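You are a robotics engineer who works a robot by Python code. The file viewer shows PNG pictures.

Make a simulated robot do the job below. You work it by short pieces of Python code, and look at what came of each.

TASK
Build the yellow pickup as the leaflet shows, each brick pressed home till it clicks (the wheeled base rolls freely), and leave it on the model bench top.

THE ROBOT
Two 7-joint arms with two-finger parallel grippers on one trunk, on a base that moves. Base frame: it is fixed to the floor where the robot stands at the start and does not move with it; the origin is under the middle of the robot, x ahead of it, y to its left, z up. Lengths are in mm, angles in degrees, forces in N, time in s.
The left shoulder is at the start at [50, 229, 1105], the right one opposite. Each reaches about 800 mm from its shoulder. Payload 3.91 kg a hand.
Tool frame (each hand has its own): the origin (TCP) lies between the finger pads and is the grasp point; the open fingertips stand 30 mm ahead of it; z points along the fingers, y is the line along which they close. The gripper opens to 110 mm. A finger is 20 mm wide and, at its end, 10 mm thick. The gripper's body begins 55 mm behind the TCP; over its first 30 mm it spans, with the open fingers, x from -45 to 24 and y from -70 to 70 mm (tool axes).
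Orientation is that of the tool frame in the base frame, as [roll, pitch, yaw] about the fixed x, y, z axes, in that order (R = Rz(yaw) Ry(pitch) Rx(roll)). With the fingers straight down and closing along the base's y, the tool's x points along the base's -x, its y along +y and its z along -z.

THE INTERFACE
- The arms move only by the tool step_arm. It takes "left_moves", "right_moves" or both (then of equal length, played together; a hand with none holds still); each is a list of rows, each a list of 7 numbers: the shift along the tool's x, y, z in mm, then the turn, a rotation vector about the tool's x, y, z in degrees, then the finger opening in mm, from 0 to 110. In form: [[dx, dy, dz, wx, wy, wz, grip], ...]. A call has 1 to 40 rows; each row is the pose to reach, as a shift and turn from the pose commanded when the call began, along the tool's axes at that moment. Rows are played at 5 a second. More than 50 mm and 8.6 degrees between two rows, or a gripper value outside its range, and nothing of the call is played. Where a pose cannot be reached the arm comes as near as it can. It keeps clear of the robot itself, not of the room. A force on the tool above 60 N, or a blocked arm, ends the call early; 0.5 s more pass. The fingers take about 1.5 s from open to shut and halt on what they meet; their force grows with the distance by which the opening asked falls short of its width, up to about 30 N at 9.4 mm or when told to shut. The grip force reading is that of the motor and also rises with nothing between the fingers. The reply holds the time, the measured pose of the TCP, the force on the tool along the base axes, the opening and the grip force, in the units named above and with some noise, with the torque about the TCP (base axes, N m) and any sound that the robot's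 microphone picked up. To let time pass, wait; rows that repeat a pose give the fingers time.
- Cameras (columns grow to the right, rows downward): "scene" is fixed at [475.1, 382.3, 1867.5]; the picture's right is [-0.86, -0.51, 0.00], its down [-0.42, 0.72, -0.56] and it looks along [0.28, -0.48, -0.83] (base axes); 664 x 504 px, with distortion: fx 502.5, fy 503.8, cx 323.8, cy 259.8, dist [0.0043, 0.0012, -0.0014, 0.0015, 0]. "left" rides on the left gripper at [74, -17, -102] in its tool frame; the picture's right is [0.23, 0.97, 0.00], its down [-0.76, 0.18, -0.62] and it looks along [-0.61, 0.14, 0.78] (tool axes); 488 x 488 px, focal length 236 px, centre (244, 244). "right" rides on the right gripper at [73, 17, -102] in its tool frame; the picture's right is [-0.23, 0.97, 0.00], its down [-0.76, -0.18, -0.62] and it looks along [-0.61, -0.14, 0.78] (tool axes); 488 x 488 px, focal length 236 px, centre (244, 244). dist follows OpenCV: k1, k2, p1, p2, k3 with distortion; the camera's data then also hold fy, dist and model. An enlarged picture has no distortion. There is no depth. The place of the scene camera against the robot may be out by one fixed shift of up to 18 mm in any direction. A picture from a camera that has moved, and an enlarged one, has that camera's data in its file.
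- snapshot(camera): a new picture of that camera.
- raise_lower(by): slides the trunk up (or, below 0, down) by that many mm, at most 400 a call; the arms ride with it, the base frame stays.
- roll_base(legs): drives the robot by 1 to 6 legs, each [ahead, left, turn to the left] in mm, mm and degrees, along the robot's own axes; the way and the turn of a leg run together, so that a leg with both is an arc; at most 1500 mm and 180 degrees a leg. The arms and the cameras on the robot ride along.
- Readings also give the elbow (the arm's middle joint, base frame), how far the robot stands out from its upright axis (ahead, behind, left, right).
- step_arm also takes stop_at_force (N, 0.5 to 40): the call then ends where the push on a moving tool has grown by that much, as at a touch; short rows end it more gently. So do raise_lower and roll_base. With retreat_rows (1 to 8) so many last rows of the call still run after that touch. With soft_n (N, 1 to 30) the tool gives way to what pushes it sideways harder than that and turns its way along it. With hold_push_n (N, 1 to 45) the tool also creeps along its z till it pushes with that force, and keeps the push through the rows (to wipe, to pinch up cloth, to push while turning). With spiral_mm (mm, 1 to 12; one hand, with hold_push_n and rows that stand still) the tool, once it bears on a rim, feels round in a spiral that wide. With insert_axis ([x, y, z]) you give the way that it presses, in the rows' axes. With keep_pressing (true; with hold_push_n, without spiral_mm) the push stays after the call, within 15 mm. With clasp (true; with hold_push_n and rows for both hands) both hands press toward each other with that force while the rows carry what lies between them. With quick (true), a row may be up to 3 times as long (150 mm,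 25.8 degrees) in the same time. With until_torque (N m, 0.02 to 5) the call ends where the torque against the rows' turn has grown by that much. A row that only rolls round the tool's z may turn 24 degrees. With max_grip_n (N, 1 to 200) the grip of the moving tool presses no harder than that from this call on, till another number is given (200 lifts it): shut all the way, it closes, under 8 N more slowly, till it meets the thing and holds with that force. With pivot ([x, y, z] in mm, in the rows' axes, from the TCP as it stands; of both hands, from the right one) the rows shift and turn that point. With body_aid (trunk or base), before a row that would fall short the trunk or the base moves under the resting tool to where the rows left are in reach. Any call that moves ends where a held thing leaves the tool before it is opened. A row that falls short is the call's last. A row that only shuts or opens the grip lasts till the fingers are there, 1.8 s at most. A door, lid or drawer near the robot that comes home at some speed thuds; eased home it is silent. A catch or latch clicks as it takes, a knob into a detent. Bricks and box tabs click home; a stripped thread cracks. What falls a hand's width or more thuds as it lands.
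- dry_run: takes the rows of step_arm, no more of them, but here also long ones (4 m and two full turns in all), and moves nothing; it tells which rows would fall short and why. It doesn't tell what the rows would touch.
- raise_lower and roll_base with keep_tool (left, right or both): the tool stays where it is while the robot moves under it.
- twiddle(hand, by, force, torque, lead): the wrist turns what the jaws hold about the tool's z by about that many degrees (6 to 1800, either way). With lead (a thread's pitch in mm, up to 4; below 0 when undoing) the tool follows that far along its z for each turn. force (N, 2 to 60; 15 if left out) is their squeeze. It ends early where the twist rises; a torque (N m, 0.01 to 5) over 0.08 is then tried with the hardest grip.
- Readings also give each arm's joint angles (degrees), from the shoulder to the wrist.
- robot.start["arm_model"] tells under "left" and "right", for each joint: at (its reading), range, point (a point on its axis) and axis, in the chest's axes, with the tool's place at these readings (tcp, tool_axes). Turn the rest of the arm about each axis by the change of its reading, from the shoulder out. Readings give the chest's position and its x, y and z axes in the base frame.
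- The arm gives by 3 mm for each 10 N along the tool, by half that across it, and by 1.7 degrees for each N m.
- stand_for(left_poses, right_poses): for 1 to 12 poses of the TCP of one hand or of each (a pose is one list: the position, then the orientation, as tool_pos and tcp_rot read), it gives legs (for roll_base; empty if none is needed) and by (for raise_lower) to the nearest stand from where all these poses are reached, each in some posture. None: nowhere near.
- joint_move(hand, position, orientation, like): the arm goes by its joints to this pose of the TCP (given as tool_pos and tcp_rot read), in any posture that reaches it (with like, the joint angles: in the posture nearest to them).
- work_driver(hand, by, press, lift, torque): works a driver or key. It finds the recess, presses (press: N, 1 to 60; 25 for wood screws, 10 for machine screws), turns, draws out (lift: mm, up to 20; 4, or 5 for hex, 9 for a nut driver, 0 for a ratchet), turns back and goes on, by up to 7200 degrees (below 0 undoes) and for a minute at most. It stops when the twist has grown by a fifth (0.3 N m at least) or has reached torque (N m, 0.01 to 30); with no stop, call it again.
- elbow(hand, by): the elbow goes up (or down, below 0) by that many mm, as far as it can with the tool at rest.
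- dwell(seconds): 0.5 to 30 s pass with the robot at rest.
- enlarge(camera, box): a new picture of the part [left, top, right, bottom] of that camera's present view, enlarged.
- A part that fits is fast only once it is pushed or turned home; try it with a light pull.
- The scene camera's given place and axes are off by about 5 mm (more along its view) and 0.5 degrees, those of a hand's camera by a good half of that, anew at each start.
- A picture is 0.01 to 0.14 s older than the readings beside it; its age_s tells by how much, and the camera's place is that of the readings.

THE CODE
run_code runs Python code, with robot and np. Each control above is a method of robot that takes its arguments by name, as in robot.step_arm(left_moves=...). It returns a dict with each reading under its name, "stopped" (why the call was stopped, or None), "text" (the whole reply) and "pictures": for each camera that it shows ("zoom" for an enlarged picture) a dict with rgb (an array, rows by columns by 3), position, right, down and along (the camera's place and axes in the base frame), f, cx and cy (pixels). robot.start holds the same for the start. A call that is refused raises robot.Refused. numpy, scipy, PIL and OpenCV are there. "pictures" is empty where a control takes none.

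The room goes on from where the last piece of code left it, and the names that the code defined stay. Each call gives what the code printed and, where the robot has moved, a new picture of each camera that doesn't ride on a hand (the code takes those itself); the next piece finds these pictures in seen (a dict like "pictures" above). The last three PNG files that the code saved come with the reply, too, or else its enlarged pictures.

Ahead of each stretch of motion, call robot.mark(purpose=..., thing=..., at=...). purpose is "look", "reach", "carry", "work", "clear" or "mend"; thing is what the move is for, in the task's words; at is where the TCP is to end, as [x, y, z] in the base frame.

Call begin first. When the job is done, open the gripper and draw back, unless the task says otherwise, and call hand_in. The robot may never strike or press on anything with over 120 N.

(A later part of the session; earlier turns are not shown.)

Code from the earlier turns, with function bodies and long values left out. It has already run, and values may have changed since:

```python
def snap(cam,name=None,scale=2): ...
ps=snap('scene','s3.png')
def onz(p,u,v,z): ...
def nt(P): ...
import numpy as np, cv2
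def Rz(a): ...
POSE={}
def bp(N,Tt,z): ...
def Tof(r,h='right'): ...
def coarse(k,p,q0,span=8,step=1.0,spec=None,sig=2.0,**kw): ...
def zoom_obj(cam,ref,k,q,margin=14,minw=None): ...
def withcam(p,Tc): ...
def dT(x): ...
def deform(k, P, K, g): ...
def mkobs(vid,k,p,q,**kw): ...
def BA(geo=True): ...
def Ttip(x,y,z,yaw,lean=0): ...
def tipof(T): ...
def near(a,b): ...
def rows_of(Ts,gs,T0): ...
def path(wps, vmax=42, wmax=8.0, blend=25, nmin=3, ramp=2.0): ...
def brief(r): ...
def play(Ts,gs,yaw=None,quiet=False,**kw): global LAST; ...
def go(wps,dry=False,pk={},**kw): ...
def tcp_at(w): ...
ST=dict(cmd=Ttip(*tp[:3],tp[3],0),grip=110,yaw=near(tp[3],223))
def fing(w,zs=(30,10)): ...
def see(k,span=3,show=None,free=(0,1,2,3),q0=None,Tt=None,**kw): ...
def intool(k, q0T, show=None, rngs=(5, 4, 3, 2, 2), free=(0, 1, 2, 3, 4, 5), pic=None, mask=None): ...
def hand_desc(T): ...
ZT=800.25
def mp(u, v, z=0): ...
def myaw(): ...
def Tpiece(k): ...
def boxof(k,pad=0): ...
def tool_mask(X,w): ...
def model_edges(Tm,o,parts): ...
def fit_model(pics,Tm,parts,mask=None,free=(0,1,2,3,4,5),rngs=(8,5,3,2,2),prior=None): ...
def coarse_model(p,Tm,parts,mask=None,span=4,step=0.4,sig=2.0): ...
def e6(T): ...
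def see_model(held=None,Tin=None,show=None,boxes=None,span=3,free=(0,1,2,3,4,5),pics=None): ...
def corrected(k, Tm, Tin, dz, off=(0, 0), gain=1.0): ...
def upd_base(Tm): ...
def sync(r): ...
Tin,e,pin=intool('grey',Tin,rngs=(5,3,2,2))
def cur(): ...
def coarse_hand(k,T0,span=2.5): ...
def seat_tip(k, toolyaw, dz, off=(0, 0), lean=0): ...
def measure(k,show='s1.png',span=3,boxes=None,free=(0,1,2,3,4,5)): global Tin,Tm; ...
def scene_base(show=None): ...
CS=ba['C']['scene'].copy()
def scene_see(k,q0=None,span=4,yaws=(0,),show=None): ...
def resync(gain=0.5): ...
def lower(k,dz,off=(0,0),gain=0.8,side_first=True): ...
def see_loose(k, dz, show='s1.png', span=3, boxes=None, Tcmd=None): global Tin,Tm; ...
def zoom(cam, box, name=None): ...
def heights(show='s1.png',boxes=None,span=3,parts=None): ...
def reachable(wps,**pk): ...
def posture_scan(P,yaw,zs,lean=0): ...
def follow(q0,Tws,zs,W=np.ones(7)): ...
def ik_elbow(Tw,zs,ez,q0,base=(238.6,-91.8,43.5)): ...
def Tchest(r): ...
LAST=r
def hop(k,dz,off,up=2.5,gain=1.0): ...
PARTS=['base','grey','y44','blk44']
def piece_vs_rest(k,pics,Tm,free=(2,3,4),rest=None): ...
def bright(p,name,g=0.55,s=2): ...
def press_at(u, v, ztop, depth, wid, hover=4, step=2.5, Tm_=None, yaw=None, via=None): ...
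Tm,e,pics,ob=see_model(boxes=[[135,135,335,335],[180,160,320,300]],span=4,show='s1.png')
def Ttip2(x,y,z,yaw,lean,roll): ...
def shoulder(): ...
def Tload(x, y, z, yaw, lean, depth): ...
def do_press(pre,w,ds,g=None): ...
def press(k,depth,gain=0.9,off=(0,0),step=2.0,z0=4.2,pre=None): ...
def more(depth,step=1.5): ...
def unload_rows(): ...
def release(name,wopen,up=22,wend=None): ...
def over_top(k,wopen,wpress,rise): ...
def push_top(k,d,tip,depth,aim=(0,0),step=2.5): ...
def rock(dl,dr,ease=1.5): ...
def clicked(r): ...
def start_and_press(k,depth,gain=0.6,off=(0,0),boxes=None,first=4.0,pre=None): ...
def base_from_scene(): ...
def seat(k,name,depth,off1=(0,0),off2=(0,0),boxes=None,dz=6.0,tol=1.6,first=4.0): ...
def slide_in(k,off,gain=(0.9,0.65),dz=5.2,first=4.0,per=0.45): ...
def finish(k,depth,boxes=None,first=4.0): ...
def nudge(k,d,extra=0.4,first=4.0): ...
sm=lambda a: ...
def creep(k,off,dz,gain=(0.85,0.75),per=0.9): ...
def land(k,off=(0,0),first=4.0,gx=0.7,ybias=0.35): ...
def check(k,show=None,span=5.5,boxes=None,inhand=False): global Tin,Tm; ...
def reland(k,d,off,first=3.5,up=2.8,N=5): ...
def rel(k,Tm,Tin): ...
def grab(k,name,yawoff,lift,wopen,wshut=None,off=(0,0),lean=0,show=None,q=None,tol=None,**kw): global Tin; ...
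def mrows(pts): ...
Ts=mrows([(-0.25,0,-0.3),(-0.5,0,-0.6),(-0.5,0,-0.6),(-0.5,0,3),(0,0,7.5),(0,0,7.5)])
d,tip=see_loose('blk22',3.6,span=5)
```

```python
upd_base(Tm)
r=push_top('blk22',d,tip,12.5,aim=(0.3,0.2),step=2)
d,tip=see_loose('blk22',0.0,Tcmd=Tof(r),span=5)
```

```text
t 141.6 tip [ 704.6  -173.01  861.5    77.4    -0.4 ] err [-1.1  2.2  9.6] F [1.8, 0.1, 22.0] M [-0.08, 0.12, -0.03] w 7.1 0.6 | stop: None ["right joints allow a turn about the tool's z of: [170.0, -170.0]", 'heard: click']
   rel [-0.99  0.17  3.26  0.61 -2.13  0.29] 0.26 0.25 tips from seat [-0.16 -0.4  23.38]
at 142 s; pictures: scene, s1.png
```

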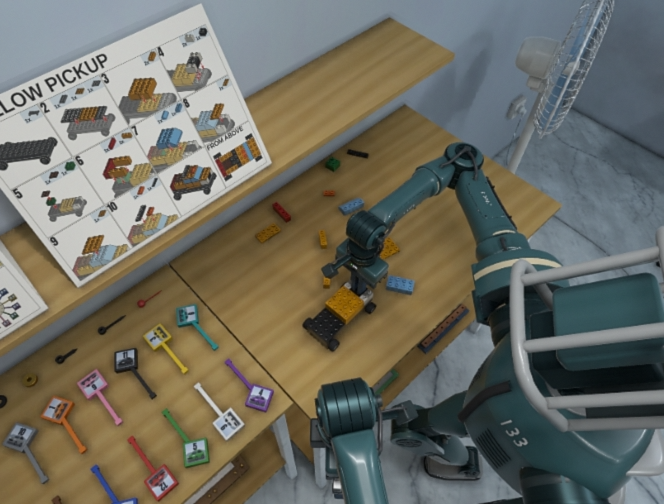

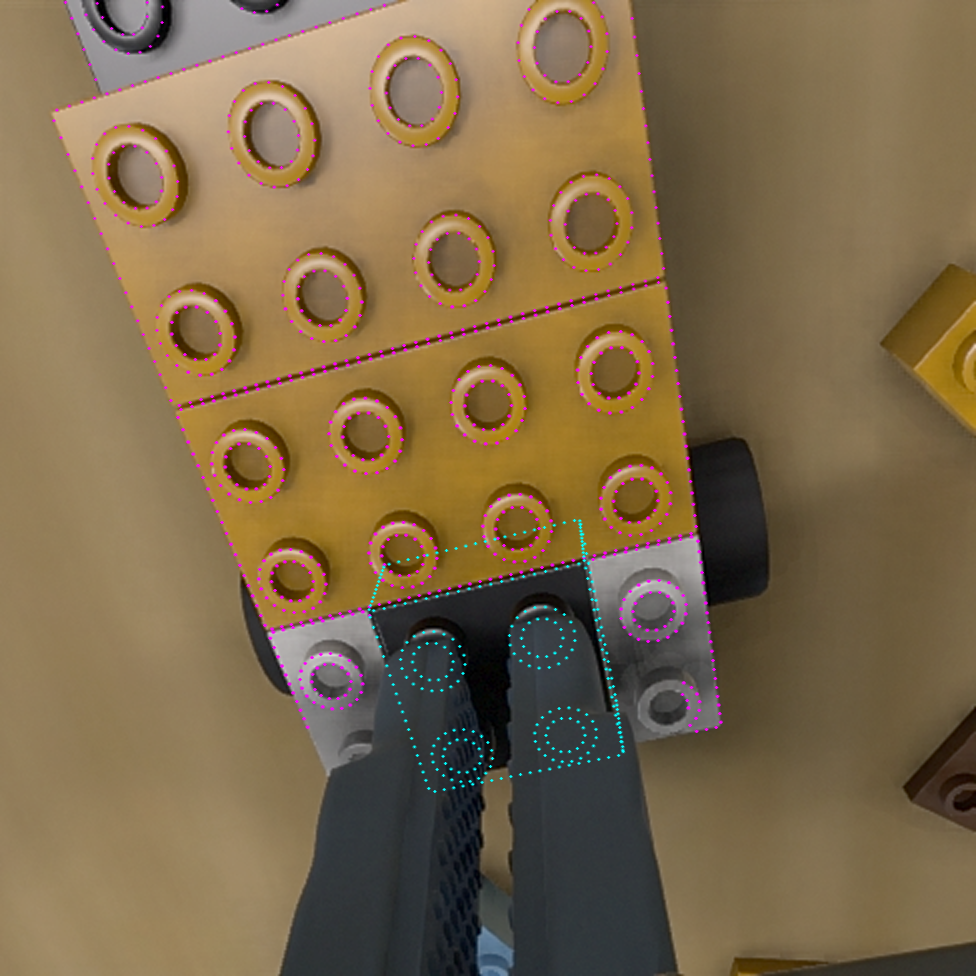

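```python
PARTS.append('blk22')
r=release('black 2x2 brick',6,up=16,wend=20)
Tm=heights(parts=['y24a','y24b','whA','whB','blk22'],span=5);upd_base(Tm)
q,e,s=scene_see('green');print((q-POSE['green']).round(1),s)
pcs=withcam(ps,CS);print('back edge',nt(onz(pcs,810/2,209/2,ZT)),nt(onz(pcs,341/2,530/2,ZT)),'green',nt(POSE['green'][:3]))
g=POSE['green'];yw=near(g[3]+90,0);gx=g[:2]+Rz(yw)[:2,0]*4
wp=[[*bp(860,-70,868),42,-14,40],[*bp(990,-190,848),8,-30,46],[gx[0],gx[1],ZT+42,yw,-32,46]]
if reachable(wp+[[gx[0],gx[1],ZT+11,yw,-32,46]],blend=60):
    robot.mark(purpose='reach',thing='green 2x2 brick',at=tcp_at([gx[0],gx[1],ZT+11.5,yw,-32]))
    r=go(wp,pk=dict(blend=60,vmax=38,ramp=3));resync()
    q,p=see('green',show='s2.png',span=5);snap('right','s3.png')
```

```text
t 143.1 tip [ 704.1  -176.38  877.3    77.7     0.  ] err [-1.  -0.9  1. ] F [-0.3, 0.5, -0.4] M [-0.04, 0.0, 0.02] w 19.8 0.1 | stop: None ["right joints allow a turn about the tool's z of: [170.0, -170.0]"]
    y24a dz [0.03] n 396
    y24b dz [0.05] n 396
    whA dz [0.01] n 64
    whB dz [0.01] n 82
    blk22 dz [-0.13] n 157
[0.  0.  0.  0.1] 6.8937121105743495
back edge (1127.6, -602.9, 800.2) (1123.4, 294.7, 800.2) green (1089.5, -242.7, 800.2)
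t 146.8 tip [ 983.39 -536.58  843.86   -6.51  -32.  ] err [ 0.  -0.7  1.6] F [-0.4, 0.0, -0.7] M [0.02, -0.02, -0.02] w 46.0 0.1 | stop: None ["right joints allow a turn about the tool's z of: [160.0, -170.0]"]
   rows 16 q [74.2, 94.2, -82.3, 63.2, -88.9, 51.4, 6.5] elbow (684.4, -320.1, 1063.4)
  see green [ 982.64 -533.55  800.14  -96.22] moved [ 3.22  1.76 -0.1   0.19] e 0.38
at 147 s; pictures: scene, s1.png, s2.png, s3.png
```

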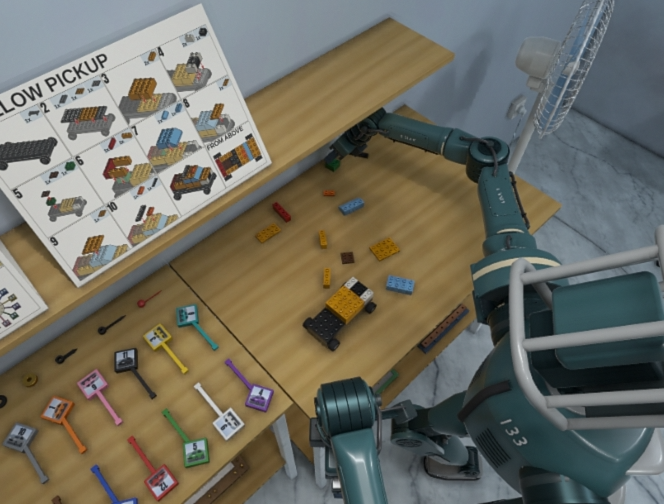

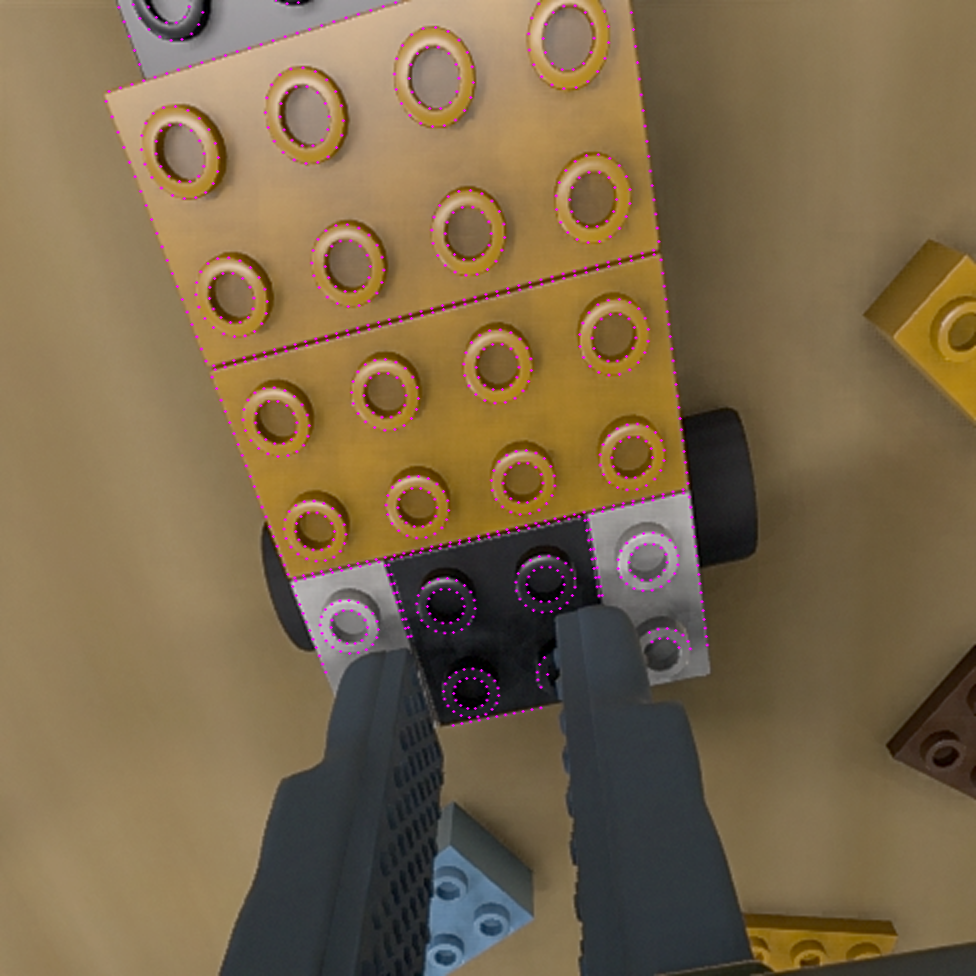

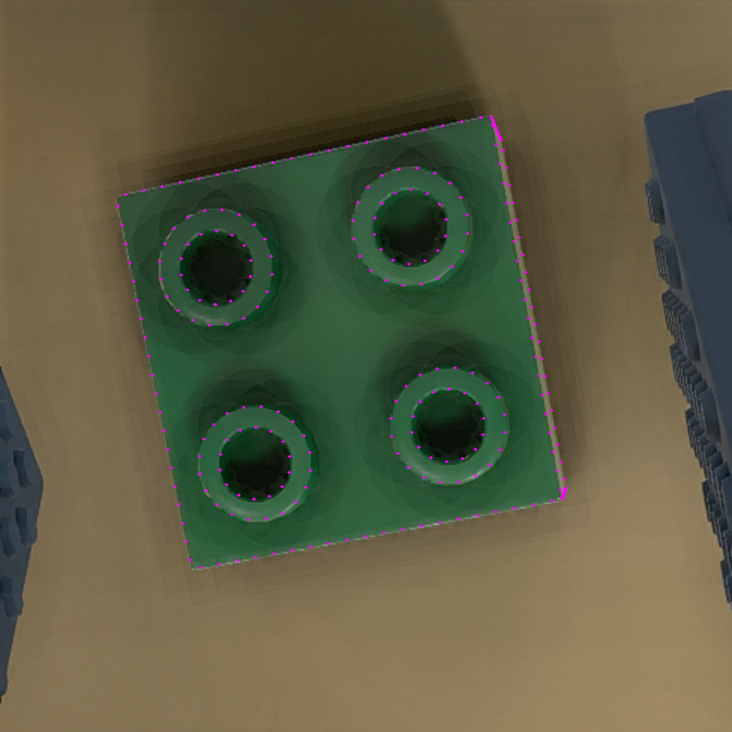

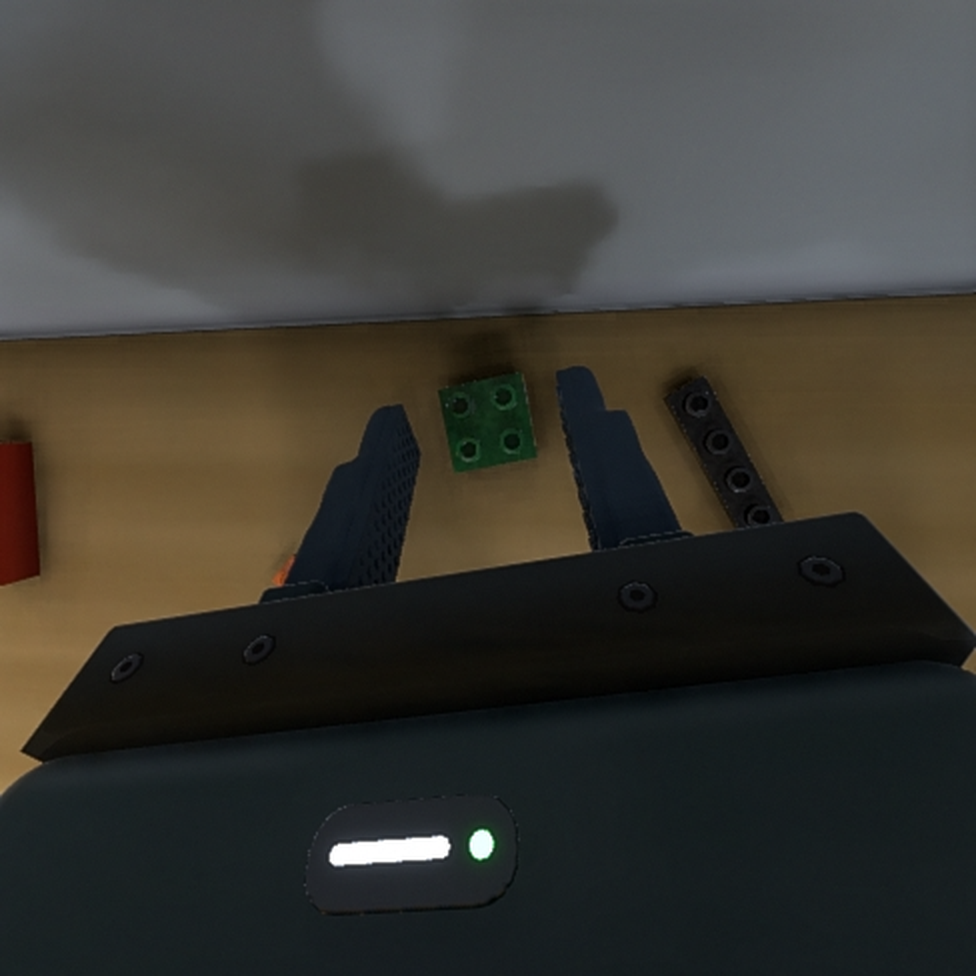

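```python
r=grab('green','green 2x2 brick',90,12,44,wshut=18,q=q,off=(4,0),lean=-32)
base_from_scene()
w=seat_tip('green',78,9.5,lean=-32);w1=seat_tip('green',78,32,off=(-3,6),lean=-32);c=cur();print(w)
wp=[[c[0],c[1],ZT+44,c[3],-32,18],[*bp(1000,-170,850),8,-32,18],[*bp(840,60,885),55,-32,18],[*w1,18],[*w,18]]
if 28<r['right_grip_width']<34 and reachable(wp,blend=28):
    robot.mark(purpose='carry',thing='green 2x2 brick',at=tcp_at(w))
    r=go(wp,pk=dict(blend=28,vmax=40,ramp=3));resync()
    BG=[[140,110,350,320],[175,135,325,285]]
    d=measure('green',span=5,boxes=BG);upd_base(Tm)
```

```text
t 148.7 tip [ 985.79 -533.98  810.76   -6.51  -32.  ] err [-0.8  0.2 -1.4] F [-0.5, -0.1, -0.1] M [0.0, 0.0, 0.02] w 30.7 30.0 | stop: None ["right joints allow a turn about the tool's z of: [160.0, -170.0]"]
   gripped [ -8.74  -0.1   -7.15 -30.83   0.02 -90.06] 0.4
   scene base [ 717.59 -115.85 -102.18] was [ 719.69 -113.32 -102.18] 0.19
[729.38289769 -62.76162408 858.86591537  77.8604893  -32.        ]
t 152.7 tip [727.91 -63.58 859.11  77.7  -32.2 ] err [-1.5 -0.9  0.2] F [-0.9, 0.0, 0.2] M [0.01, 0.01, 0.02] w 30.7 30.0 | stop: None ["right joints allow a turn about the tool's z of: [170.0, -170.0]"]
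   rows 18 q [72.6, 83.6, -74.6, 130.7, -92.0, 57.6, -1.2] elbow (720.2, -276.6, 1044.6)
   in hand [ -9.09  -0.05  -6.62 -32.35   0.23 -90.08] 0.48 | rel [ 1.03 -1.24 10.11 -0.18  0.28 -0.05] 0.31 | model [ 719.2 -113.9  825.5   -0.1   -0.6 -102. ]
at 153 s; pictures: scene, hand.png, s1.png
```

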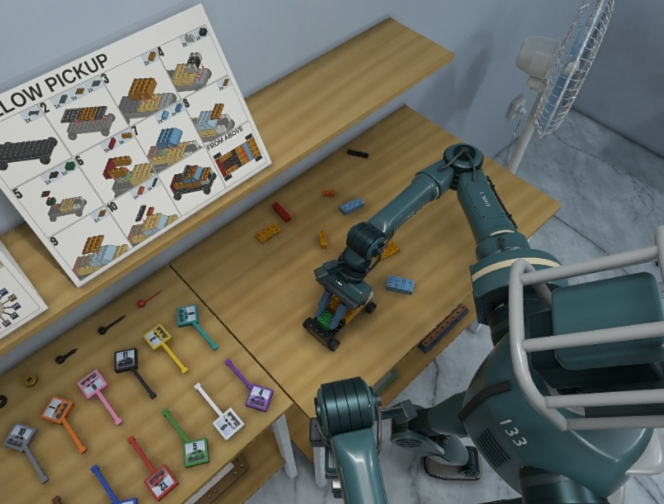

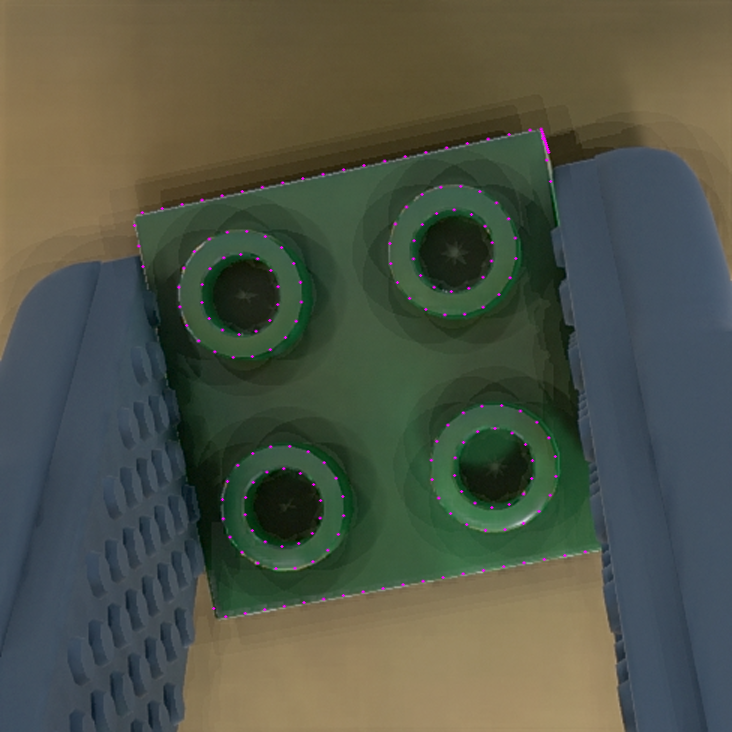

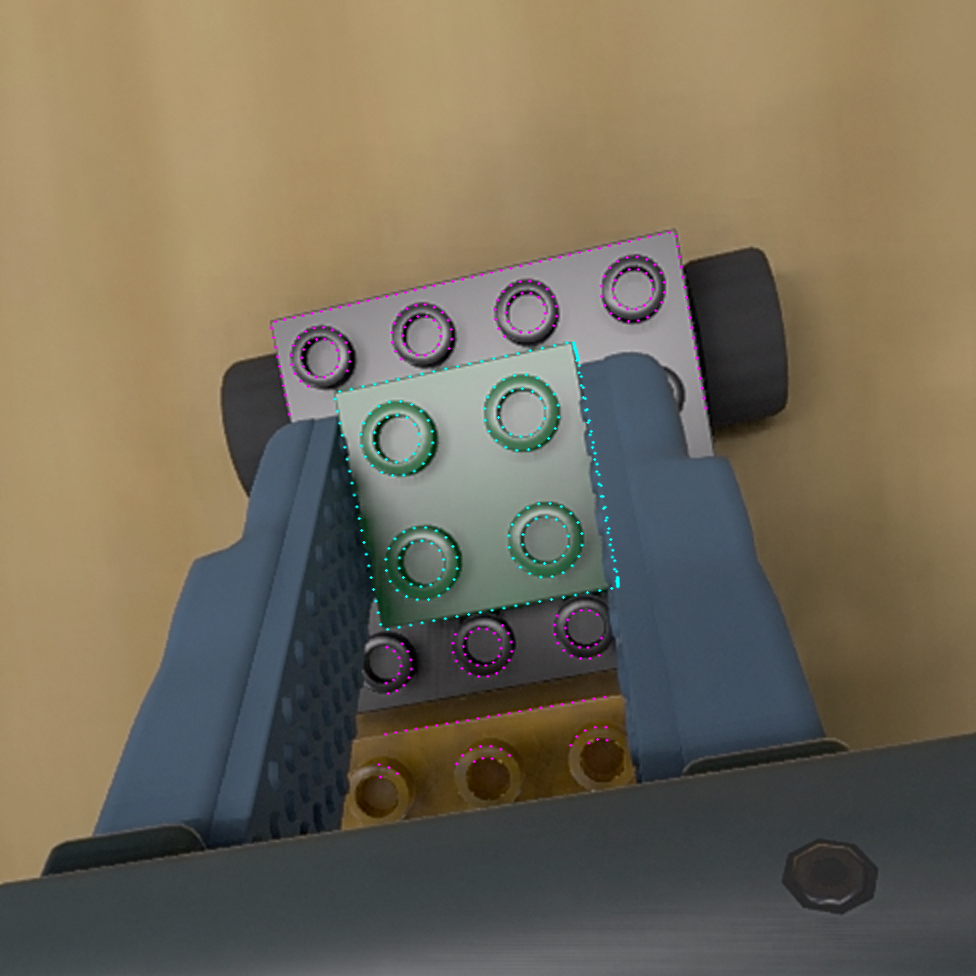

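```python
_see_model=see_model
LEVEL=dict(on=True)
def see_model(held=None,Tin=None,show=None,boxes=None,span=3,free=None,pics=None):
    if not LEVEL['on']: return _see_model(held,Tin,show,boxes,span,(0,1,2,3,4,5),pics)
    c=ST['cmd'].copy();T=c.copy();Rm=Tof(LAST)[:3,:3]
    T[:3,:3]=Rm;ST['cmd']=T
    try: return _see_model(held,Tin,show,boxes,span,(0,1,2,5),pics)
    finally: ST['cmd']=c
def measure(k,show='s1.png',span=4,boxes=None,inhand=True):
    global Tin,Tm
    e0=0
    if inhand: Tin,e0,_=intool(k,Tin,rngs=(4,3,2,2),mask=lambda X:tool_mask(X,LAST['right_grip_width']+2))
    Tm,e,pics,ob=see_model(k,Tin,boxes=boxes or [[125,45,355,275],[165,115,325,275]],span=span,show=show)
    d=e6(rel(k,Tm,Tin));print('   in hand',hand_desc(Tin),round(e0,2),'| rel',d.round(2),round(e,2),'| model',e6(ST['cmd']@Tm).round(1));upd_base(Tm);return d
d=measure('green',boxes=BG)
robot.mark(purpose='work',thing='green 2x2 brick',at=tcp_at(seat_tip('green',78,0,lean=-32)))
r=creep('green',(0,0),5.8,gain=(0.5,0.5));d=measure('green',boxes=BG)
```

```text
in hand [-10.34  -0.07  -6.6  -35.44   0.29 -90.06] 0.43 | rel [ 0.77 -1.12  9.79 -0.27 -3.24  0.07] 0.3 | model [ 719.1 -113.8  824.8   -0.    -0.2 -102.1]
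t 153.6 tip [729.97 -62.15 855.34  77.65 -32.3 ] err [0.6 0.7 0.3] F [0.7, 0.1, 0.4] M [0.01, 0.01, -0.03] w 30.7 29.5 | stop: None ["right joints allow a turn about the tool's z of: [170.0, -170.0]"]
   in hand [-10.36  -0.06  -6.72 -35.35   0.29 -90.1 ] 0.47 | rel [ 0.34  0.46  5.43 -0.22 -3.05 -0.05] 0.31 | model [ 718.1 -113.6  825.2   -0.1   -0.3 -102.1]
at 154 s; pictures: scene, s1.png
```

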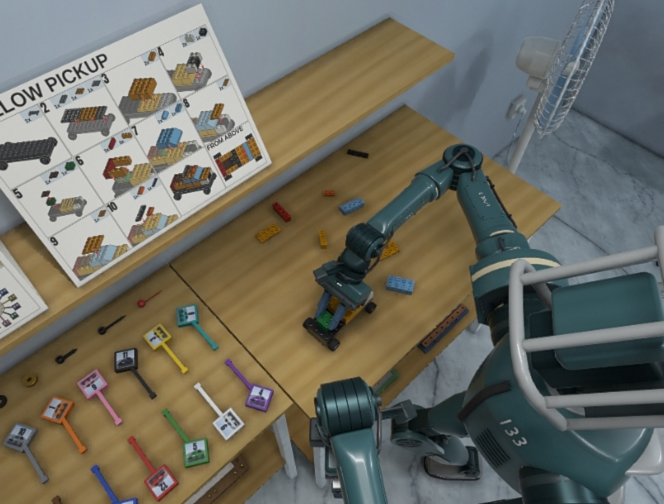

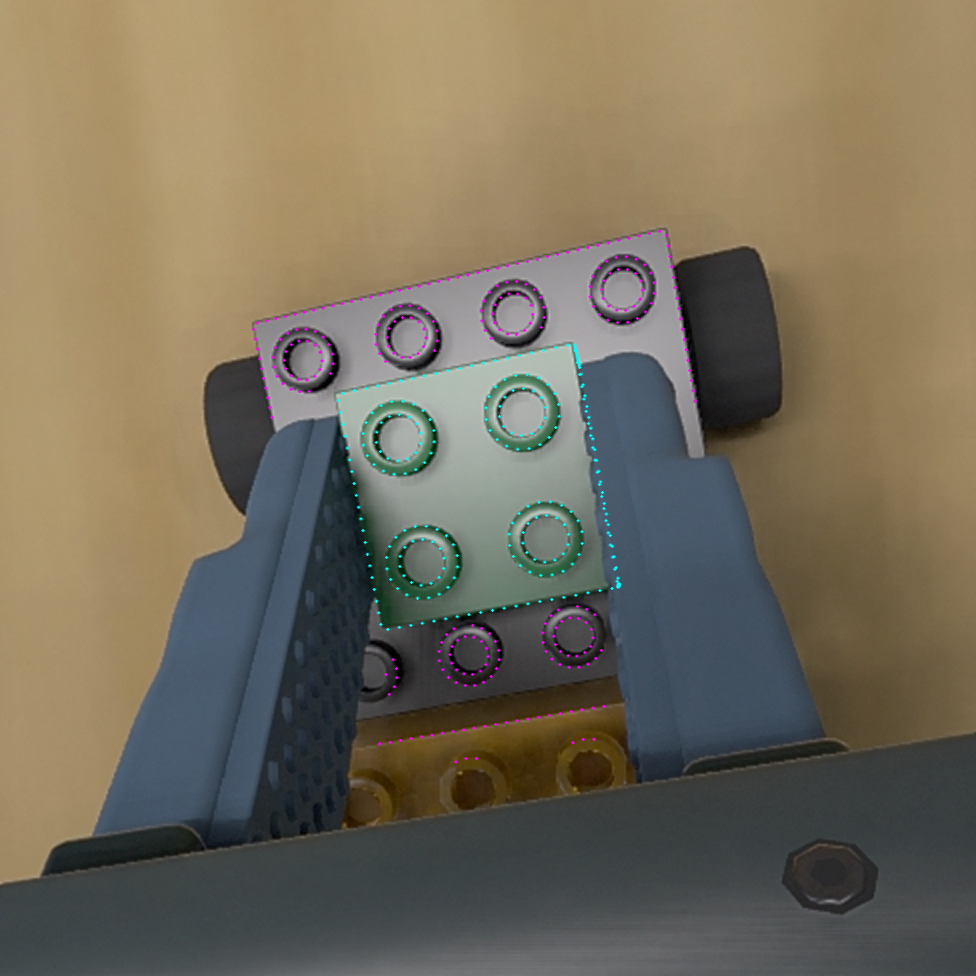

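```python
def land2(k,d,corr,first=3.5):
    c=cur();s=Rz(myaw()-180)[:2,:2]@np.array(corr,float);w=np.r_[c[:2]+s,c[2]-(d[2]-4.2),c[3]-0.6*d[5],c[4]]
    N=int(max(1,np.ceil((d[2]-4.7)/1.3)));P=[]
    for i in range(N):
        a=(i+1)/N;x=c+(w-c)*a;x[2]=c[2]+(w[2]+0.5-c[2])*a;P.append(Ttip(*x))
    return do_press(P,w,[0.6,2.0,first])
r=land2('green',d,(-0.15,-0.25));r,d=finish('green',11.5,boxes=BG,first=3.5)
```

```text
t 154.6 tip [728.02 -60.72 852.77  77.74 -32.4 ] err [-1.2  1.9  2.4] F [-0.6, 0.5, 6.1] M [0.05, -0.02, 0.07] w 30.7 29.6 | stop: None ["right joints allow a turn about the tool's z of: [170.0, -170.0]"]
   rel [-0.03  0.37  3.59 -0.05 -2.95 -0.07] 0.31
t 155.8 tip [728.74 -61.81 850.63  77.85 -32.6 ] err [-0.6  0.6  8.1] F [-1.0, 0.2, 17.5] M [-0.01, -0.07, 0.02] w 30.7 29.6 | stop: None ["right joints allow a turn about the tool's z of: [170.0, -170.0]", 'heard: click']
   rel [ 0.06  0.12  0.78 -0.22 -2.75 -0.57] 0.42
at 156 s; pictures: scene, s1.png
```

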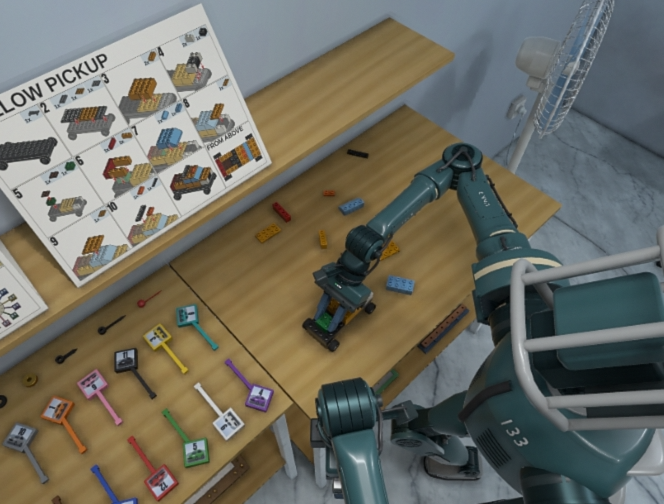

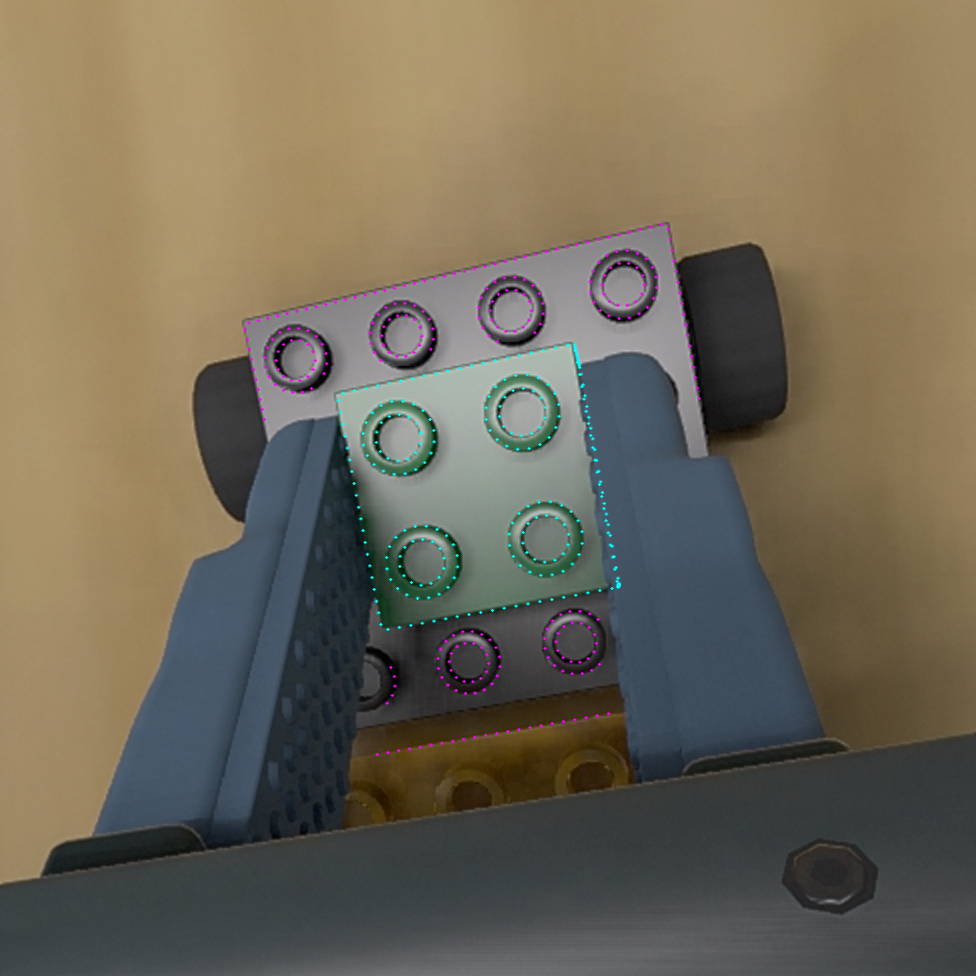

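```python
PARTS.append('green')
r=release('green 2x2 brick',42,up=28)
q,e,s=scene_see('brown');print((q-POSE['brown']).round(1),s)
g=POSE['brown'];yw=near(g[3]+180,50)
wp=[[*bp(790,50,874),56,-12,44],[g[0],g[1],ZT+30,yw,0,44]]
if reachable(wp+[[g[0],g[1],ZT,yw,0,44]],blend=60):
    robot.mark(purpose='reach',thing='brown 2x2 plate',at=tcp_at([g[0],g[1],ZT+1,yw,0]))
    r=go(wp,pk=dict(blend=60,vmax=38,ramp=2.5));resync()
    q,p=see('brown',show='s2.png',span=5)
    if np.linalg.norm(q[:2]-g[:2])<5:
        r=grab('brown','brown 2x2 plate',180,1.0,42,wshut=18,q=q,tol=(-1.5,1.4))
```

```text
t 157.4 tip [727.88 -64.17 877.71  77.8  -32.2 ] err [-1.2 -1.5  0.8] F [0.2, -0.1, 0.3] M [-0.01, 0.0, -0.01] w 42.5 0.0 | stop: None ["right joints allow a turn about the tool's z of: [170.0, -170.0]"]
[-3.6  1.9  0.  -1.1] 2.211060000765936
t 159.5 tip [ 784.87 -273.56  829.     37.6     0.  ] err [ 0.1  0.6 -1.2] F [-0.4, 0.6, 0.4] M [-0.01, -0.01, -0.03] w 43.4 0.1 | stop: None ["right joints allow a turn about the tool's z of: [160.0, -180.0]"]
   rows 9 q [74.2, 92.3, -76.4, 112.4, -90.2, 87.5, 12.5] elbow (691.2, -311.8, 1062.0)
  see brown [ 786.02 -272.63  800.23 -142.53] moved [ 1.25  1.58 -0.   -0.05] e 0.55
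t 160.7 tip [ 786.77 -270.36  799.4    37.6     0.  ] err [ 0.8  2.2 -1.8] F [1.2, -0.7, -0.5] M [-0.04, -0.05, -0.03] w 42.6 0.1 | stop: None ["right joints allow a turn about the tool's z of: [160.0, -180.0]"]
  see brown [ 786.53 -273.68  801.14 -142.56] moved [ 0.51 -1.05  0.91 -0.03] e 0.5
   tips over underside 0.09
t 161.4 tip [ 786.77 -270.46  799.3    37.6     0.  ] err [ 0.8  2.1 -1.9] F [-0.3, -0.1, -0.5] M [0.01, 0.01, -0.01] w 30.8 30.5 | stop: None ["right joints allow a turn about the tool's z of: [160.0, -180.0]"]
   gripped [  -0.2    -0.21    0.08    0.17    0.32 -179.98] 0.45
at 161 s; pictures: scene, s2.png, hand.png
```

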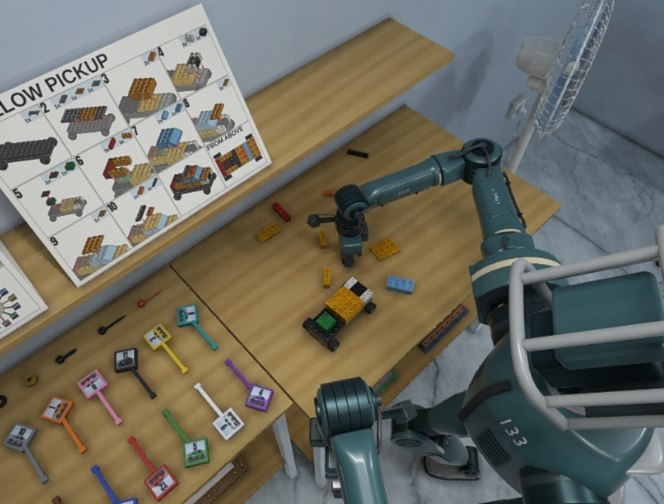

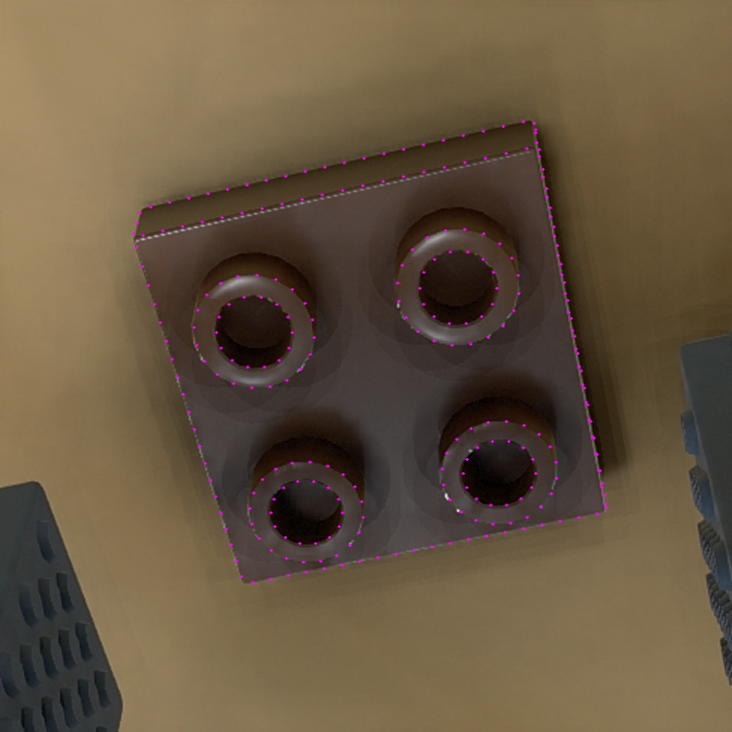

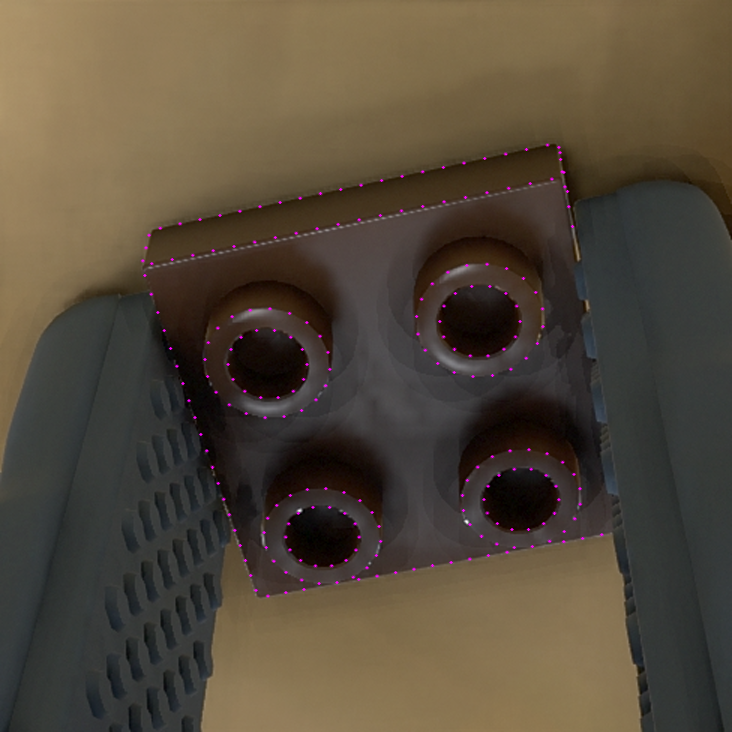

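```python
base_from_scene()
w=seat_tip('brown',78,9.5);w1=seat_tip('brown',78,22,off=(0,5));c=cur();print(w)
wp=[[c[0],c[1],ZT+40,c[3],0,18],[*bp(790,70,882),62,0,18],[*w1,18],[*w,18]]
if reachable(wp,blend=25):
    robot.mark(purpose='carry',thing='brown 2x2 plate',at=tcp_at(w))
    r=go(wp,pk=dict(blend=25,vmax=34,ramp=3));resync()
    BR_=[[135,95,355,315],[170,130,325,285]]
    d=measure('brown',span=5,boxes=BR_)
def corr_of(e,lead=0.7):
    # small moves come out about 'lead' longer than asked
    return -np.sign(e)*max(abs(e)-lead,0.25*abs(e))
def trim(k,d,off=(0,0),dz=5.8):
    cx,cy=corr_of(d[0]-off[0]),corr_of(d[1]-off[1]);h=dz-d[2];N=int(max(3,np.ceil(np.hypot(cx,cy)/0.9),np.ceil(abs(h)/2.2)))
    v=np.minimum(1,(N-np.arange(N)-0.3)/2);a=np.cumsum(v)/v.sum()
    Ts=mrows([(cx*x,cy*x,h*x,-0.6*d[5]*x) for x in a]);yw=cur()[3]-0.6*d[5];print('   trim',round(cx,2),round(cy,2))
    return play(Ts,[ST['grip']]*N,yw)
if max(abs(d[0]),abs(d[1]))<4 and 7<d[2]<13:
    robot.mark(purpose='work',thing='brown 2x2 plate',at=tcp_at(seat_tip('brown',78,0)))
    r=trim('brown',d);d=measure('brown',boxes=BR_)
```

```text
scene base [ 717.65 -114.77 -102.03] was [ 718.35 -112.82 -101.5 ] 0.2
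[728.49419567 -64.98098573 867.29441197  77.94892673   0.        ]
t 163.9 tip [729.98 -63.01 867.8   77.8   -0.3 ] err [1.6 1.8 0.5] F [0.2, -0.8, -0.1] M [0.02, 0.02, 0.02] w 30.8 29.5 | stop: None ["right joints allow a turn about the tool's z of: [160.0, -180.0]"]
   rows 11 q [83.9, 58.8, -77.0, 116.7, -89.1, 98.1, 9.7] elbow (767.9, -150.8, 1042.1)
   in hand [ -0.07  -0.17   0.41   0.1   -0.22 179.85] 0.53 | rel [-2.76 -0.36 10.25 -0.2   0.07 -0.32] 0.21 | model [ 719.5 -114.2  825.4    0.3   -0.3 -101.9]
   trim 2.06 0.09
t 164.7 tip [728.2 -65.9 863.4  77.9  -0. ] err [-0.8  0.2  0.3] F [0.1, -0.2, 0.8] M [0.0, 0.0, 0.0] w 30.8 29.7 | stop: None ["right joints allow a turn about the tool's z of: [160.0, -180.0]"]
   in hand [  -0.01   -0.31    0.48    0.69   -0.21 -179.8 ] 0.48 | rel [ 0.62  0.57  6.82  0.69 -0.21  0.29] 0.22 | model [ 718.8 -112.4  824.2    0.     0.  -101.9]
at 165 s; pictures: scene, s1.png
```

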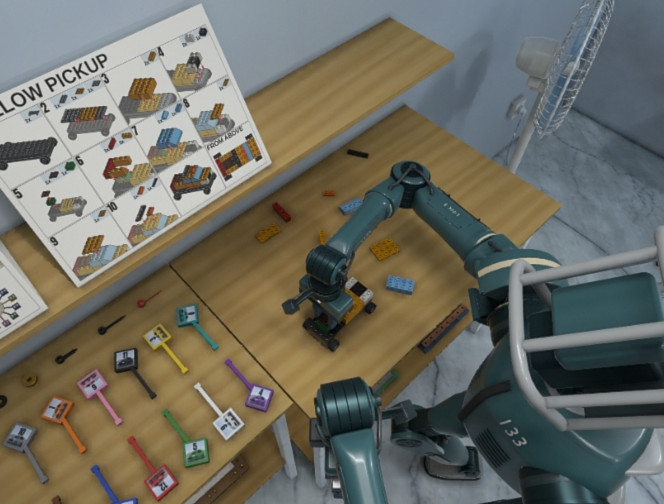

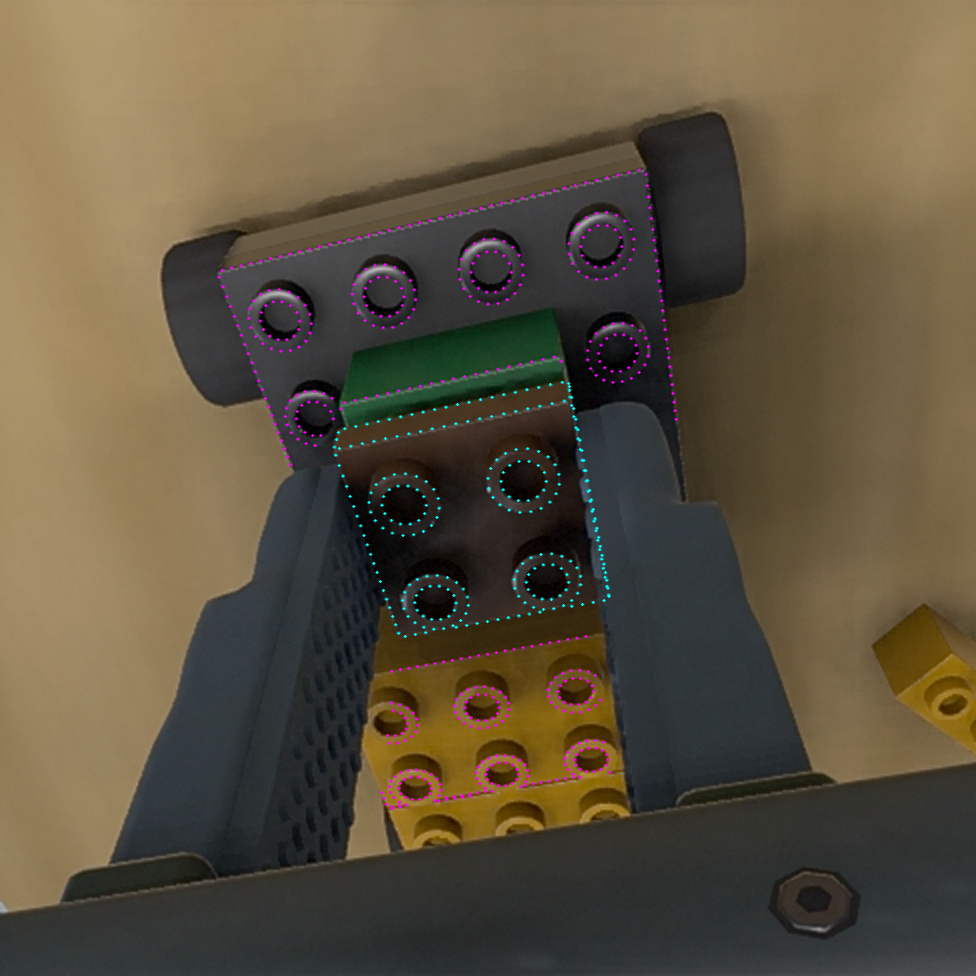

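```python
Ts=mrows([(-0.15,-0.1,-0.8),(-0.25,-0.2,-1.5)]);r=play(Ts,[18]*2);d=measure('brown',boxes=BR_,inhand=False)
if abs(d[0])<0.45 and abs(d[1])<0.9:
    r=land2('brown',d,(0,corr_of(d[1])));r,d=finish('brown',11.5,boxes=BR_,first=3.5)
```

```text
t 165.4 tip [729.16 -66.54 861.1   77.9   -0.1 ] err [ 0.4 -0.8 -0.5] F [-0.3, -0.1, 1.4] M [-0.02, 0.04, -0.03] w 30.8 29.9 | stop: None ["right joints allow a turn about the tool's z of: [160.0, -180.0]"]
   in hand [  -0.01   -0.31    0.48    0.69   -0.21 -179.8 ] 0 | rel [-0.41  0.38  4.57  0.59 -0.11  0.23] 0.21 | model [ 718.8 -113.3  825.     0.1   -0.1 -101.9]
t 166.4 tip [728.02 -65.38 860.7   78.2   -0.2 ] err [-0.7  0.3  3. ] F [-2.8, 0.5, 8.5] M [-0.01, 0.1, -0.05] w 30.8 30.1 | stop: None ["right joints allow a turn about the tool's z of: [160.0, -180.0]"]
   rel [-0.47  0.49  4.12  0.49 -0.01  0.26] 0.21
NOT STARTED
at 167 s; pictures: scene, s1.png
```

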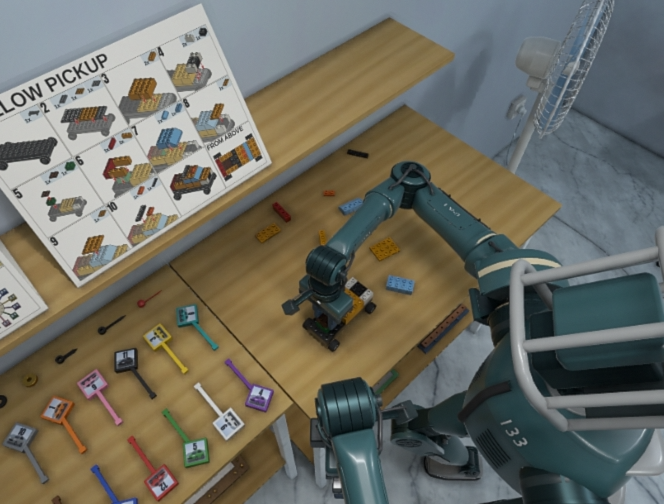

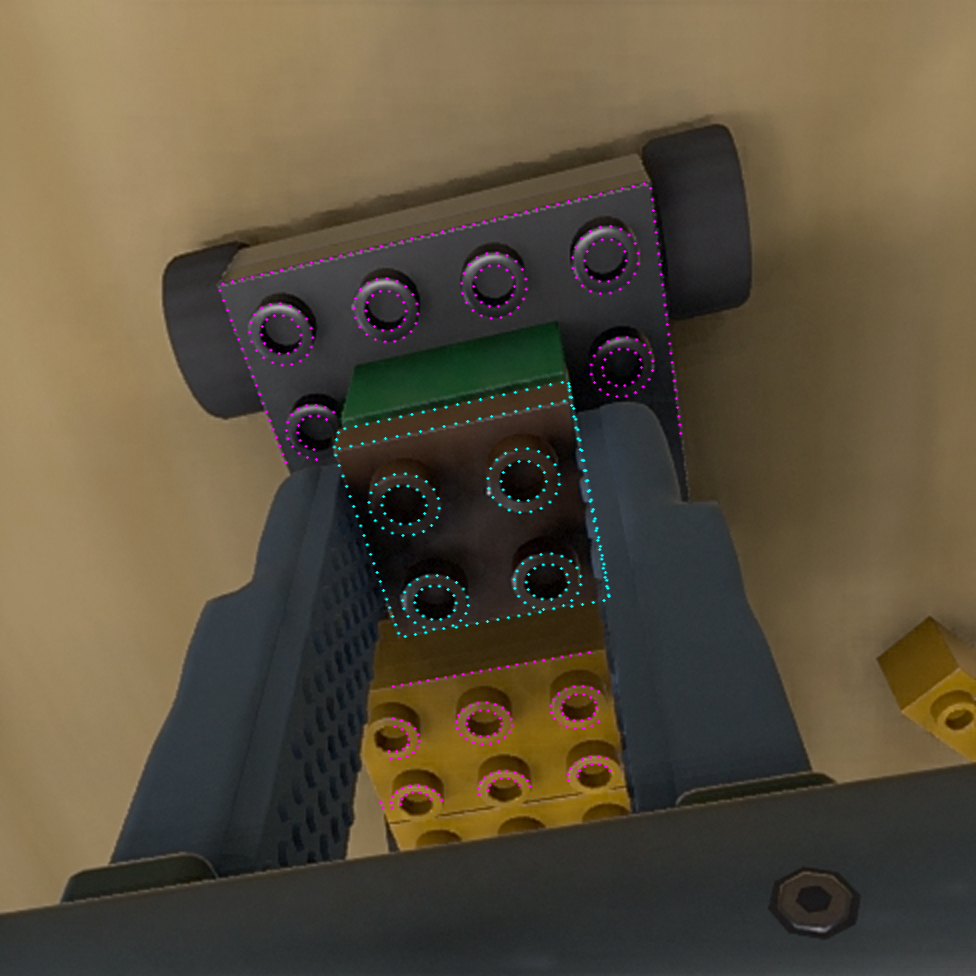

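```python
w,d0=ST['press'];s=Rz(myaw()-180)[:2,:2]@np.array([0.15,-0.8]);w2=w.copy();w2[:2]+=s
r=do_press([Ttip(w[0]+0.5*s[0],w[1]+0.5*s[1],w[2]-d0+0.5,w[3],0),Ttip(w2[0],w2[1],w[2]-d0+0.3,w[3],0)],w2,[4,5])
r,d=finish('brown',11.5,boxes=BR_,first=5)
```

```text
t 167.7 tip [728.42 -65.82 859.6   78.    -0.2 ] err [ 0.3 -0.1  3.4] F [1.1, -0.1, 9.0] M [0.0, -0.04, 0.01] w 30.8 29.6 | stop: None ["right joints allow a turn about the tool's z of: [160.0, -180.0]"]
   rel [-0.54  0.21  3.52  0.89 -0.01  0.17] 0.2
t 168.6 tip [728.91 -64.65 857.8   78.    -0.1 ] err [0.7 1.  8.1] F [-0.9, -0.5, 19.7] M [-0.09, 0.06, -0.02] w 30.8 30.0 | stop: None ["right joints allow a turn about the tool's z of: [160.0, -180.0]", 'heard: click']
   rel [-0.55  0.29  1.13  0.69 -0.11  0.16] 0.22
at 169 s; pictures: scene, s1.png
```

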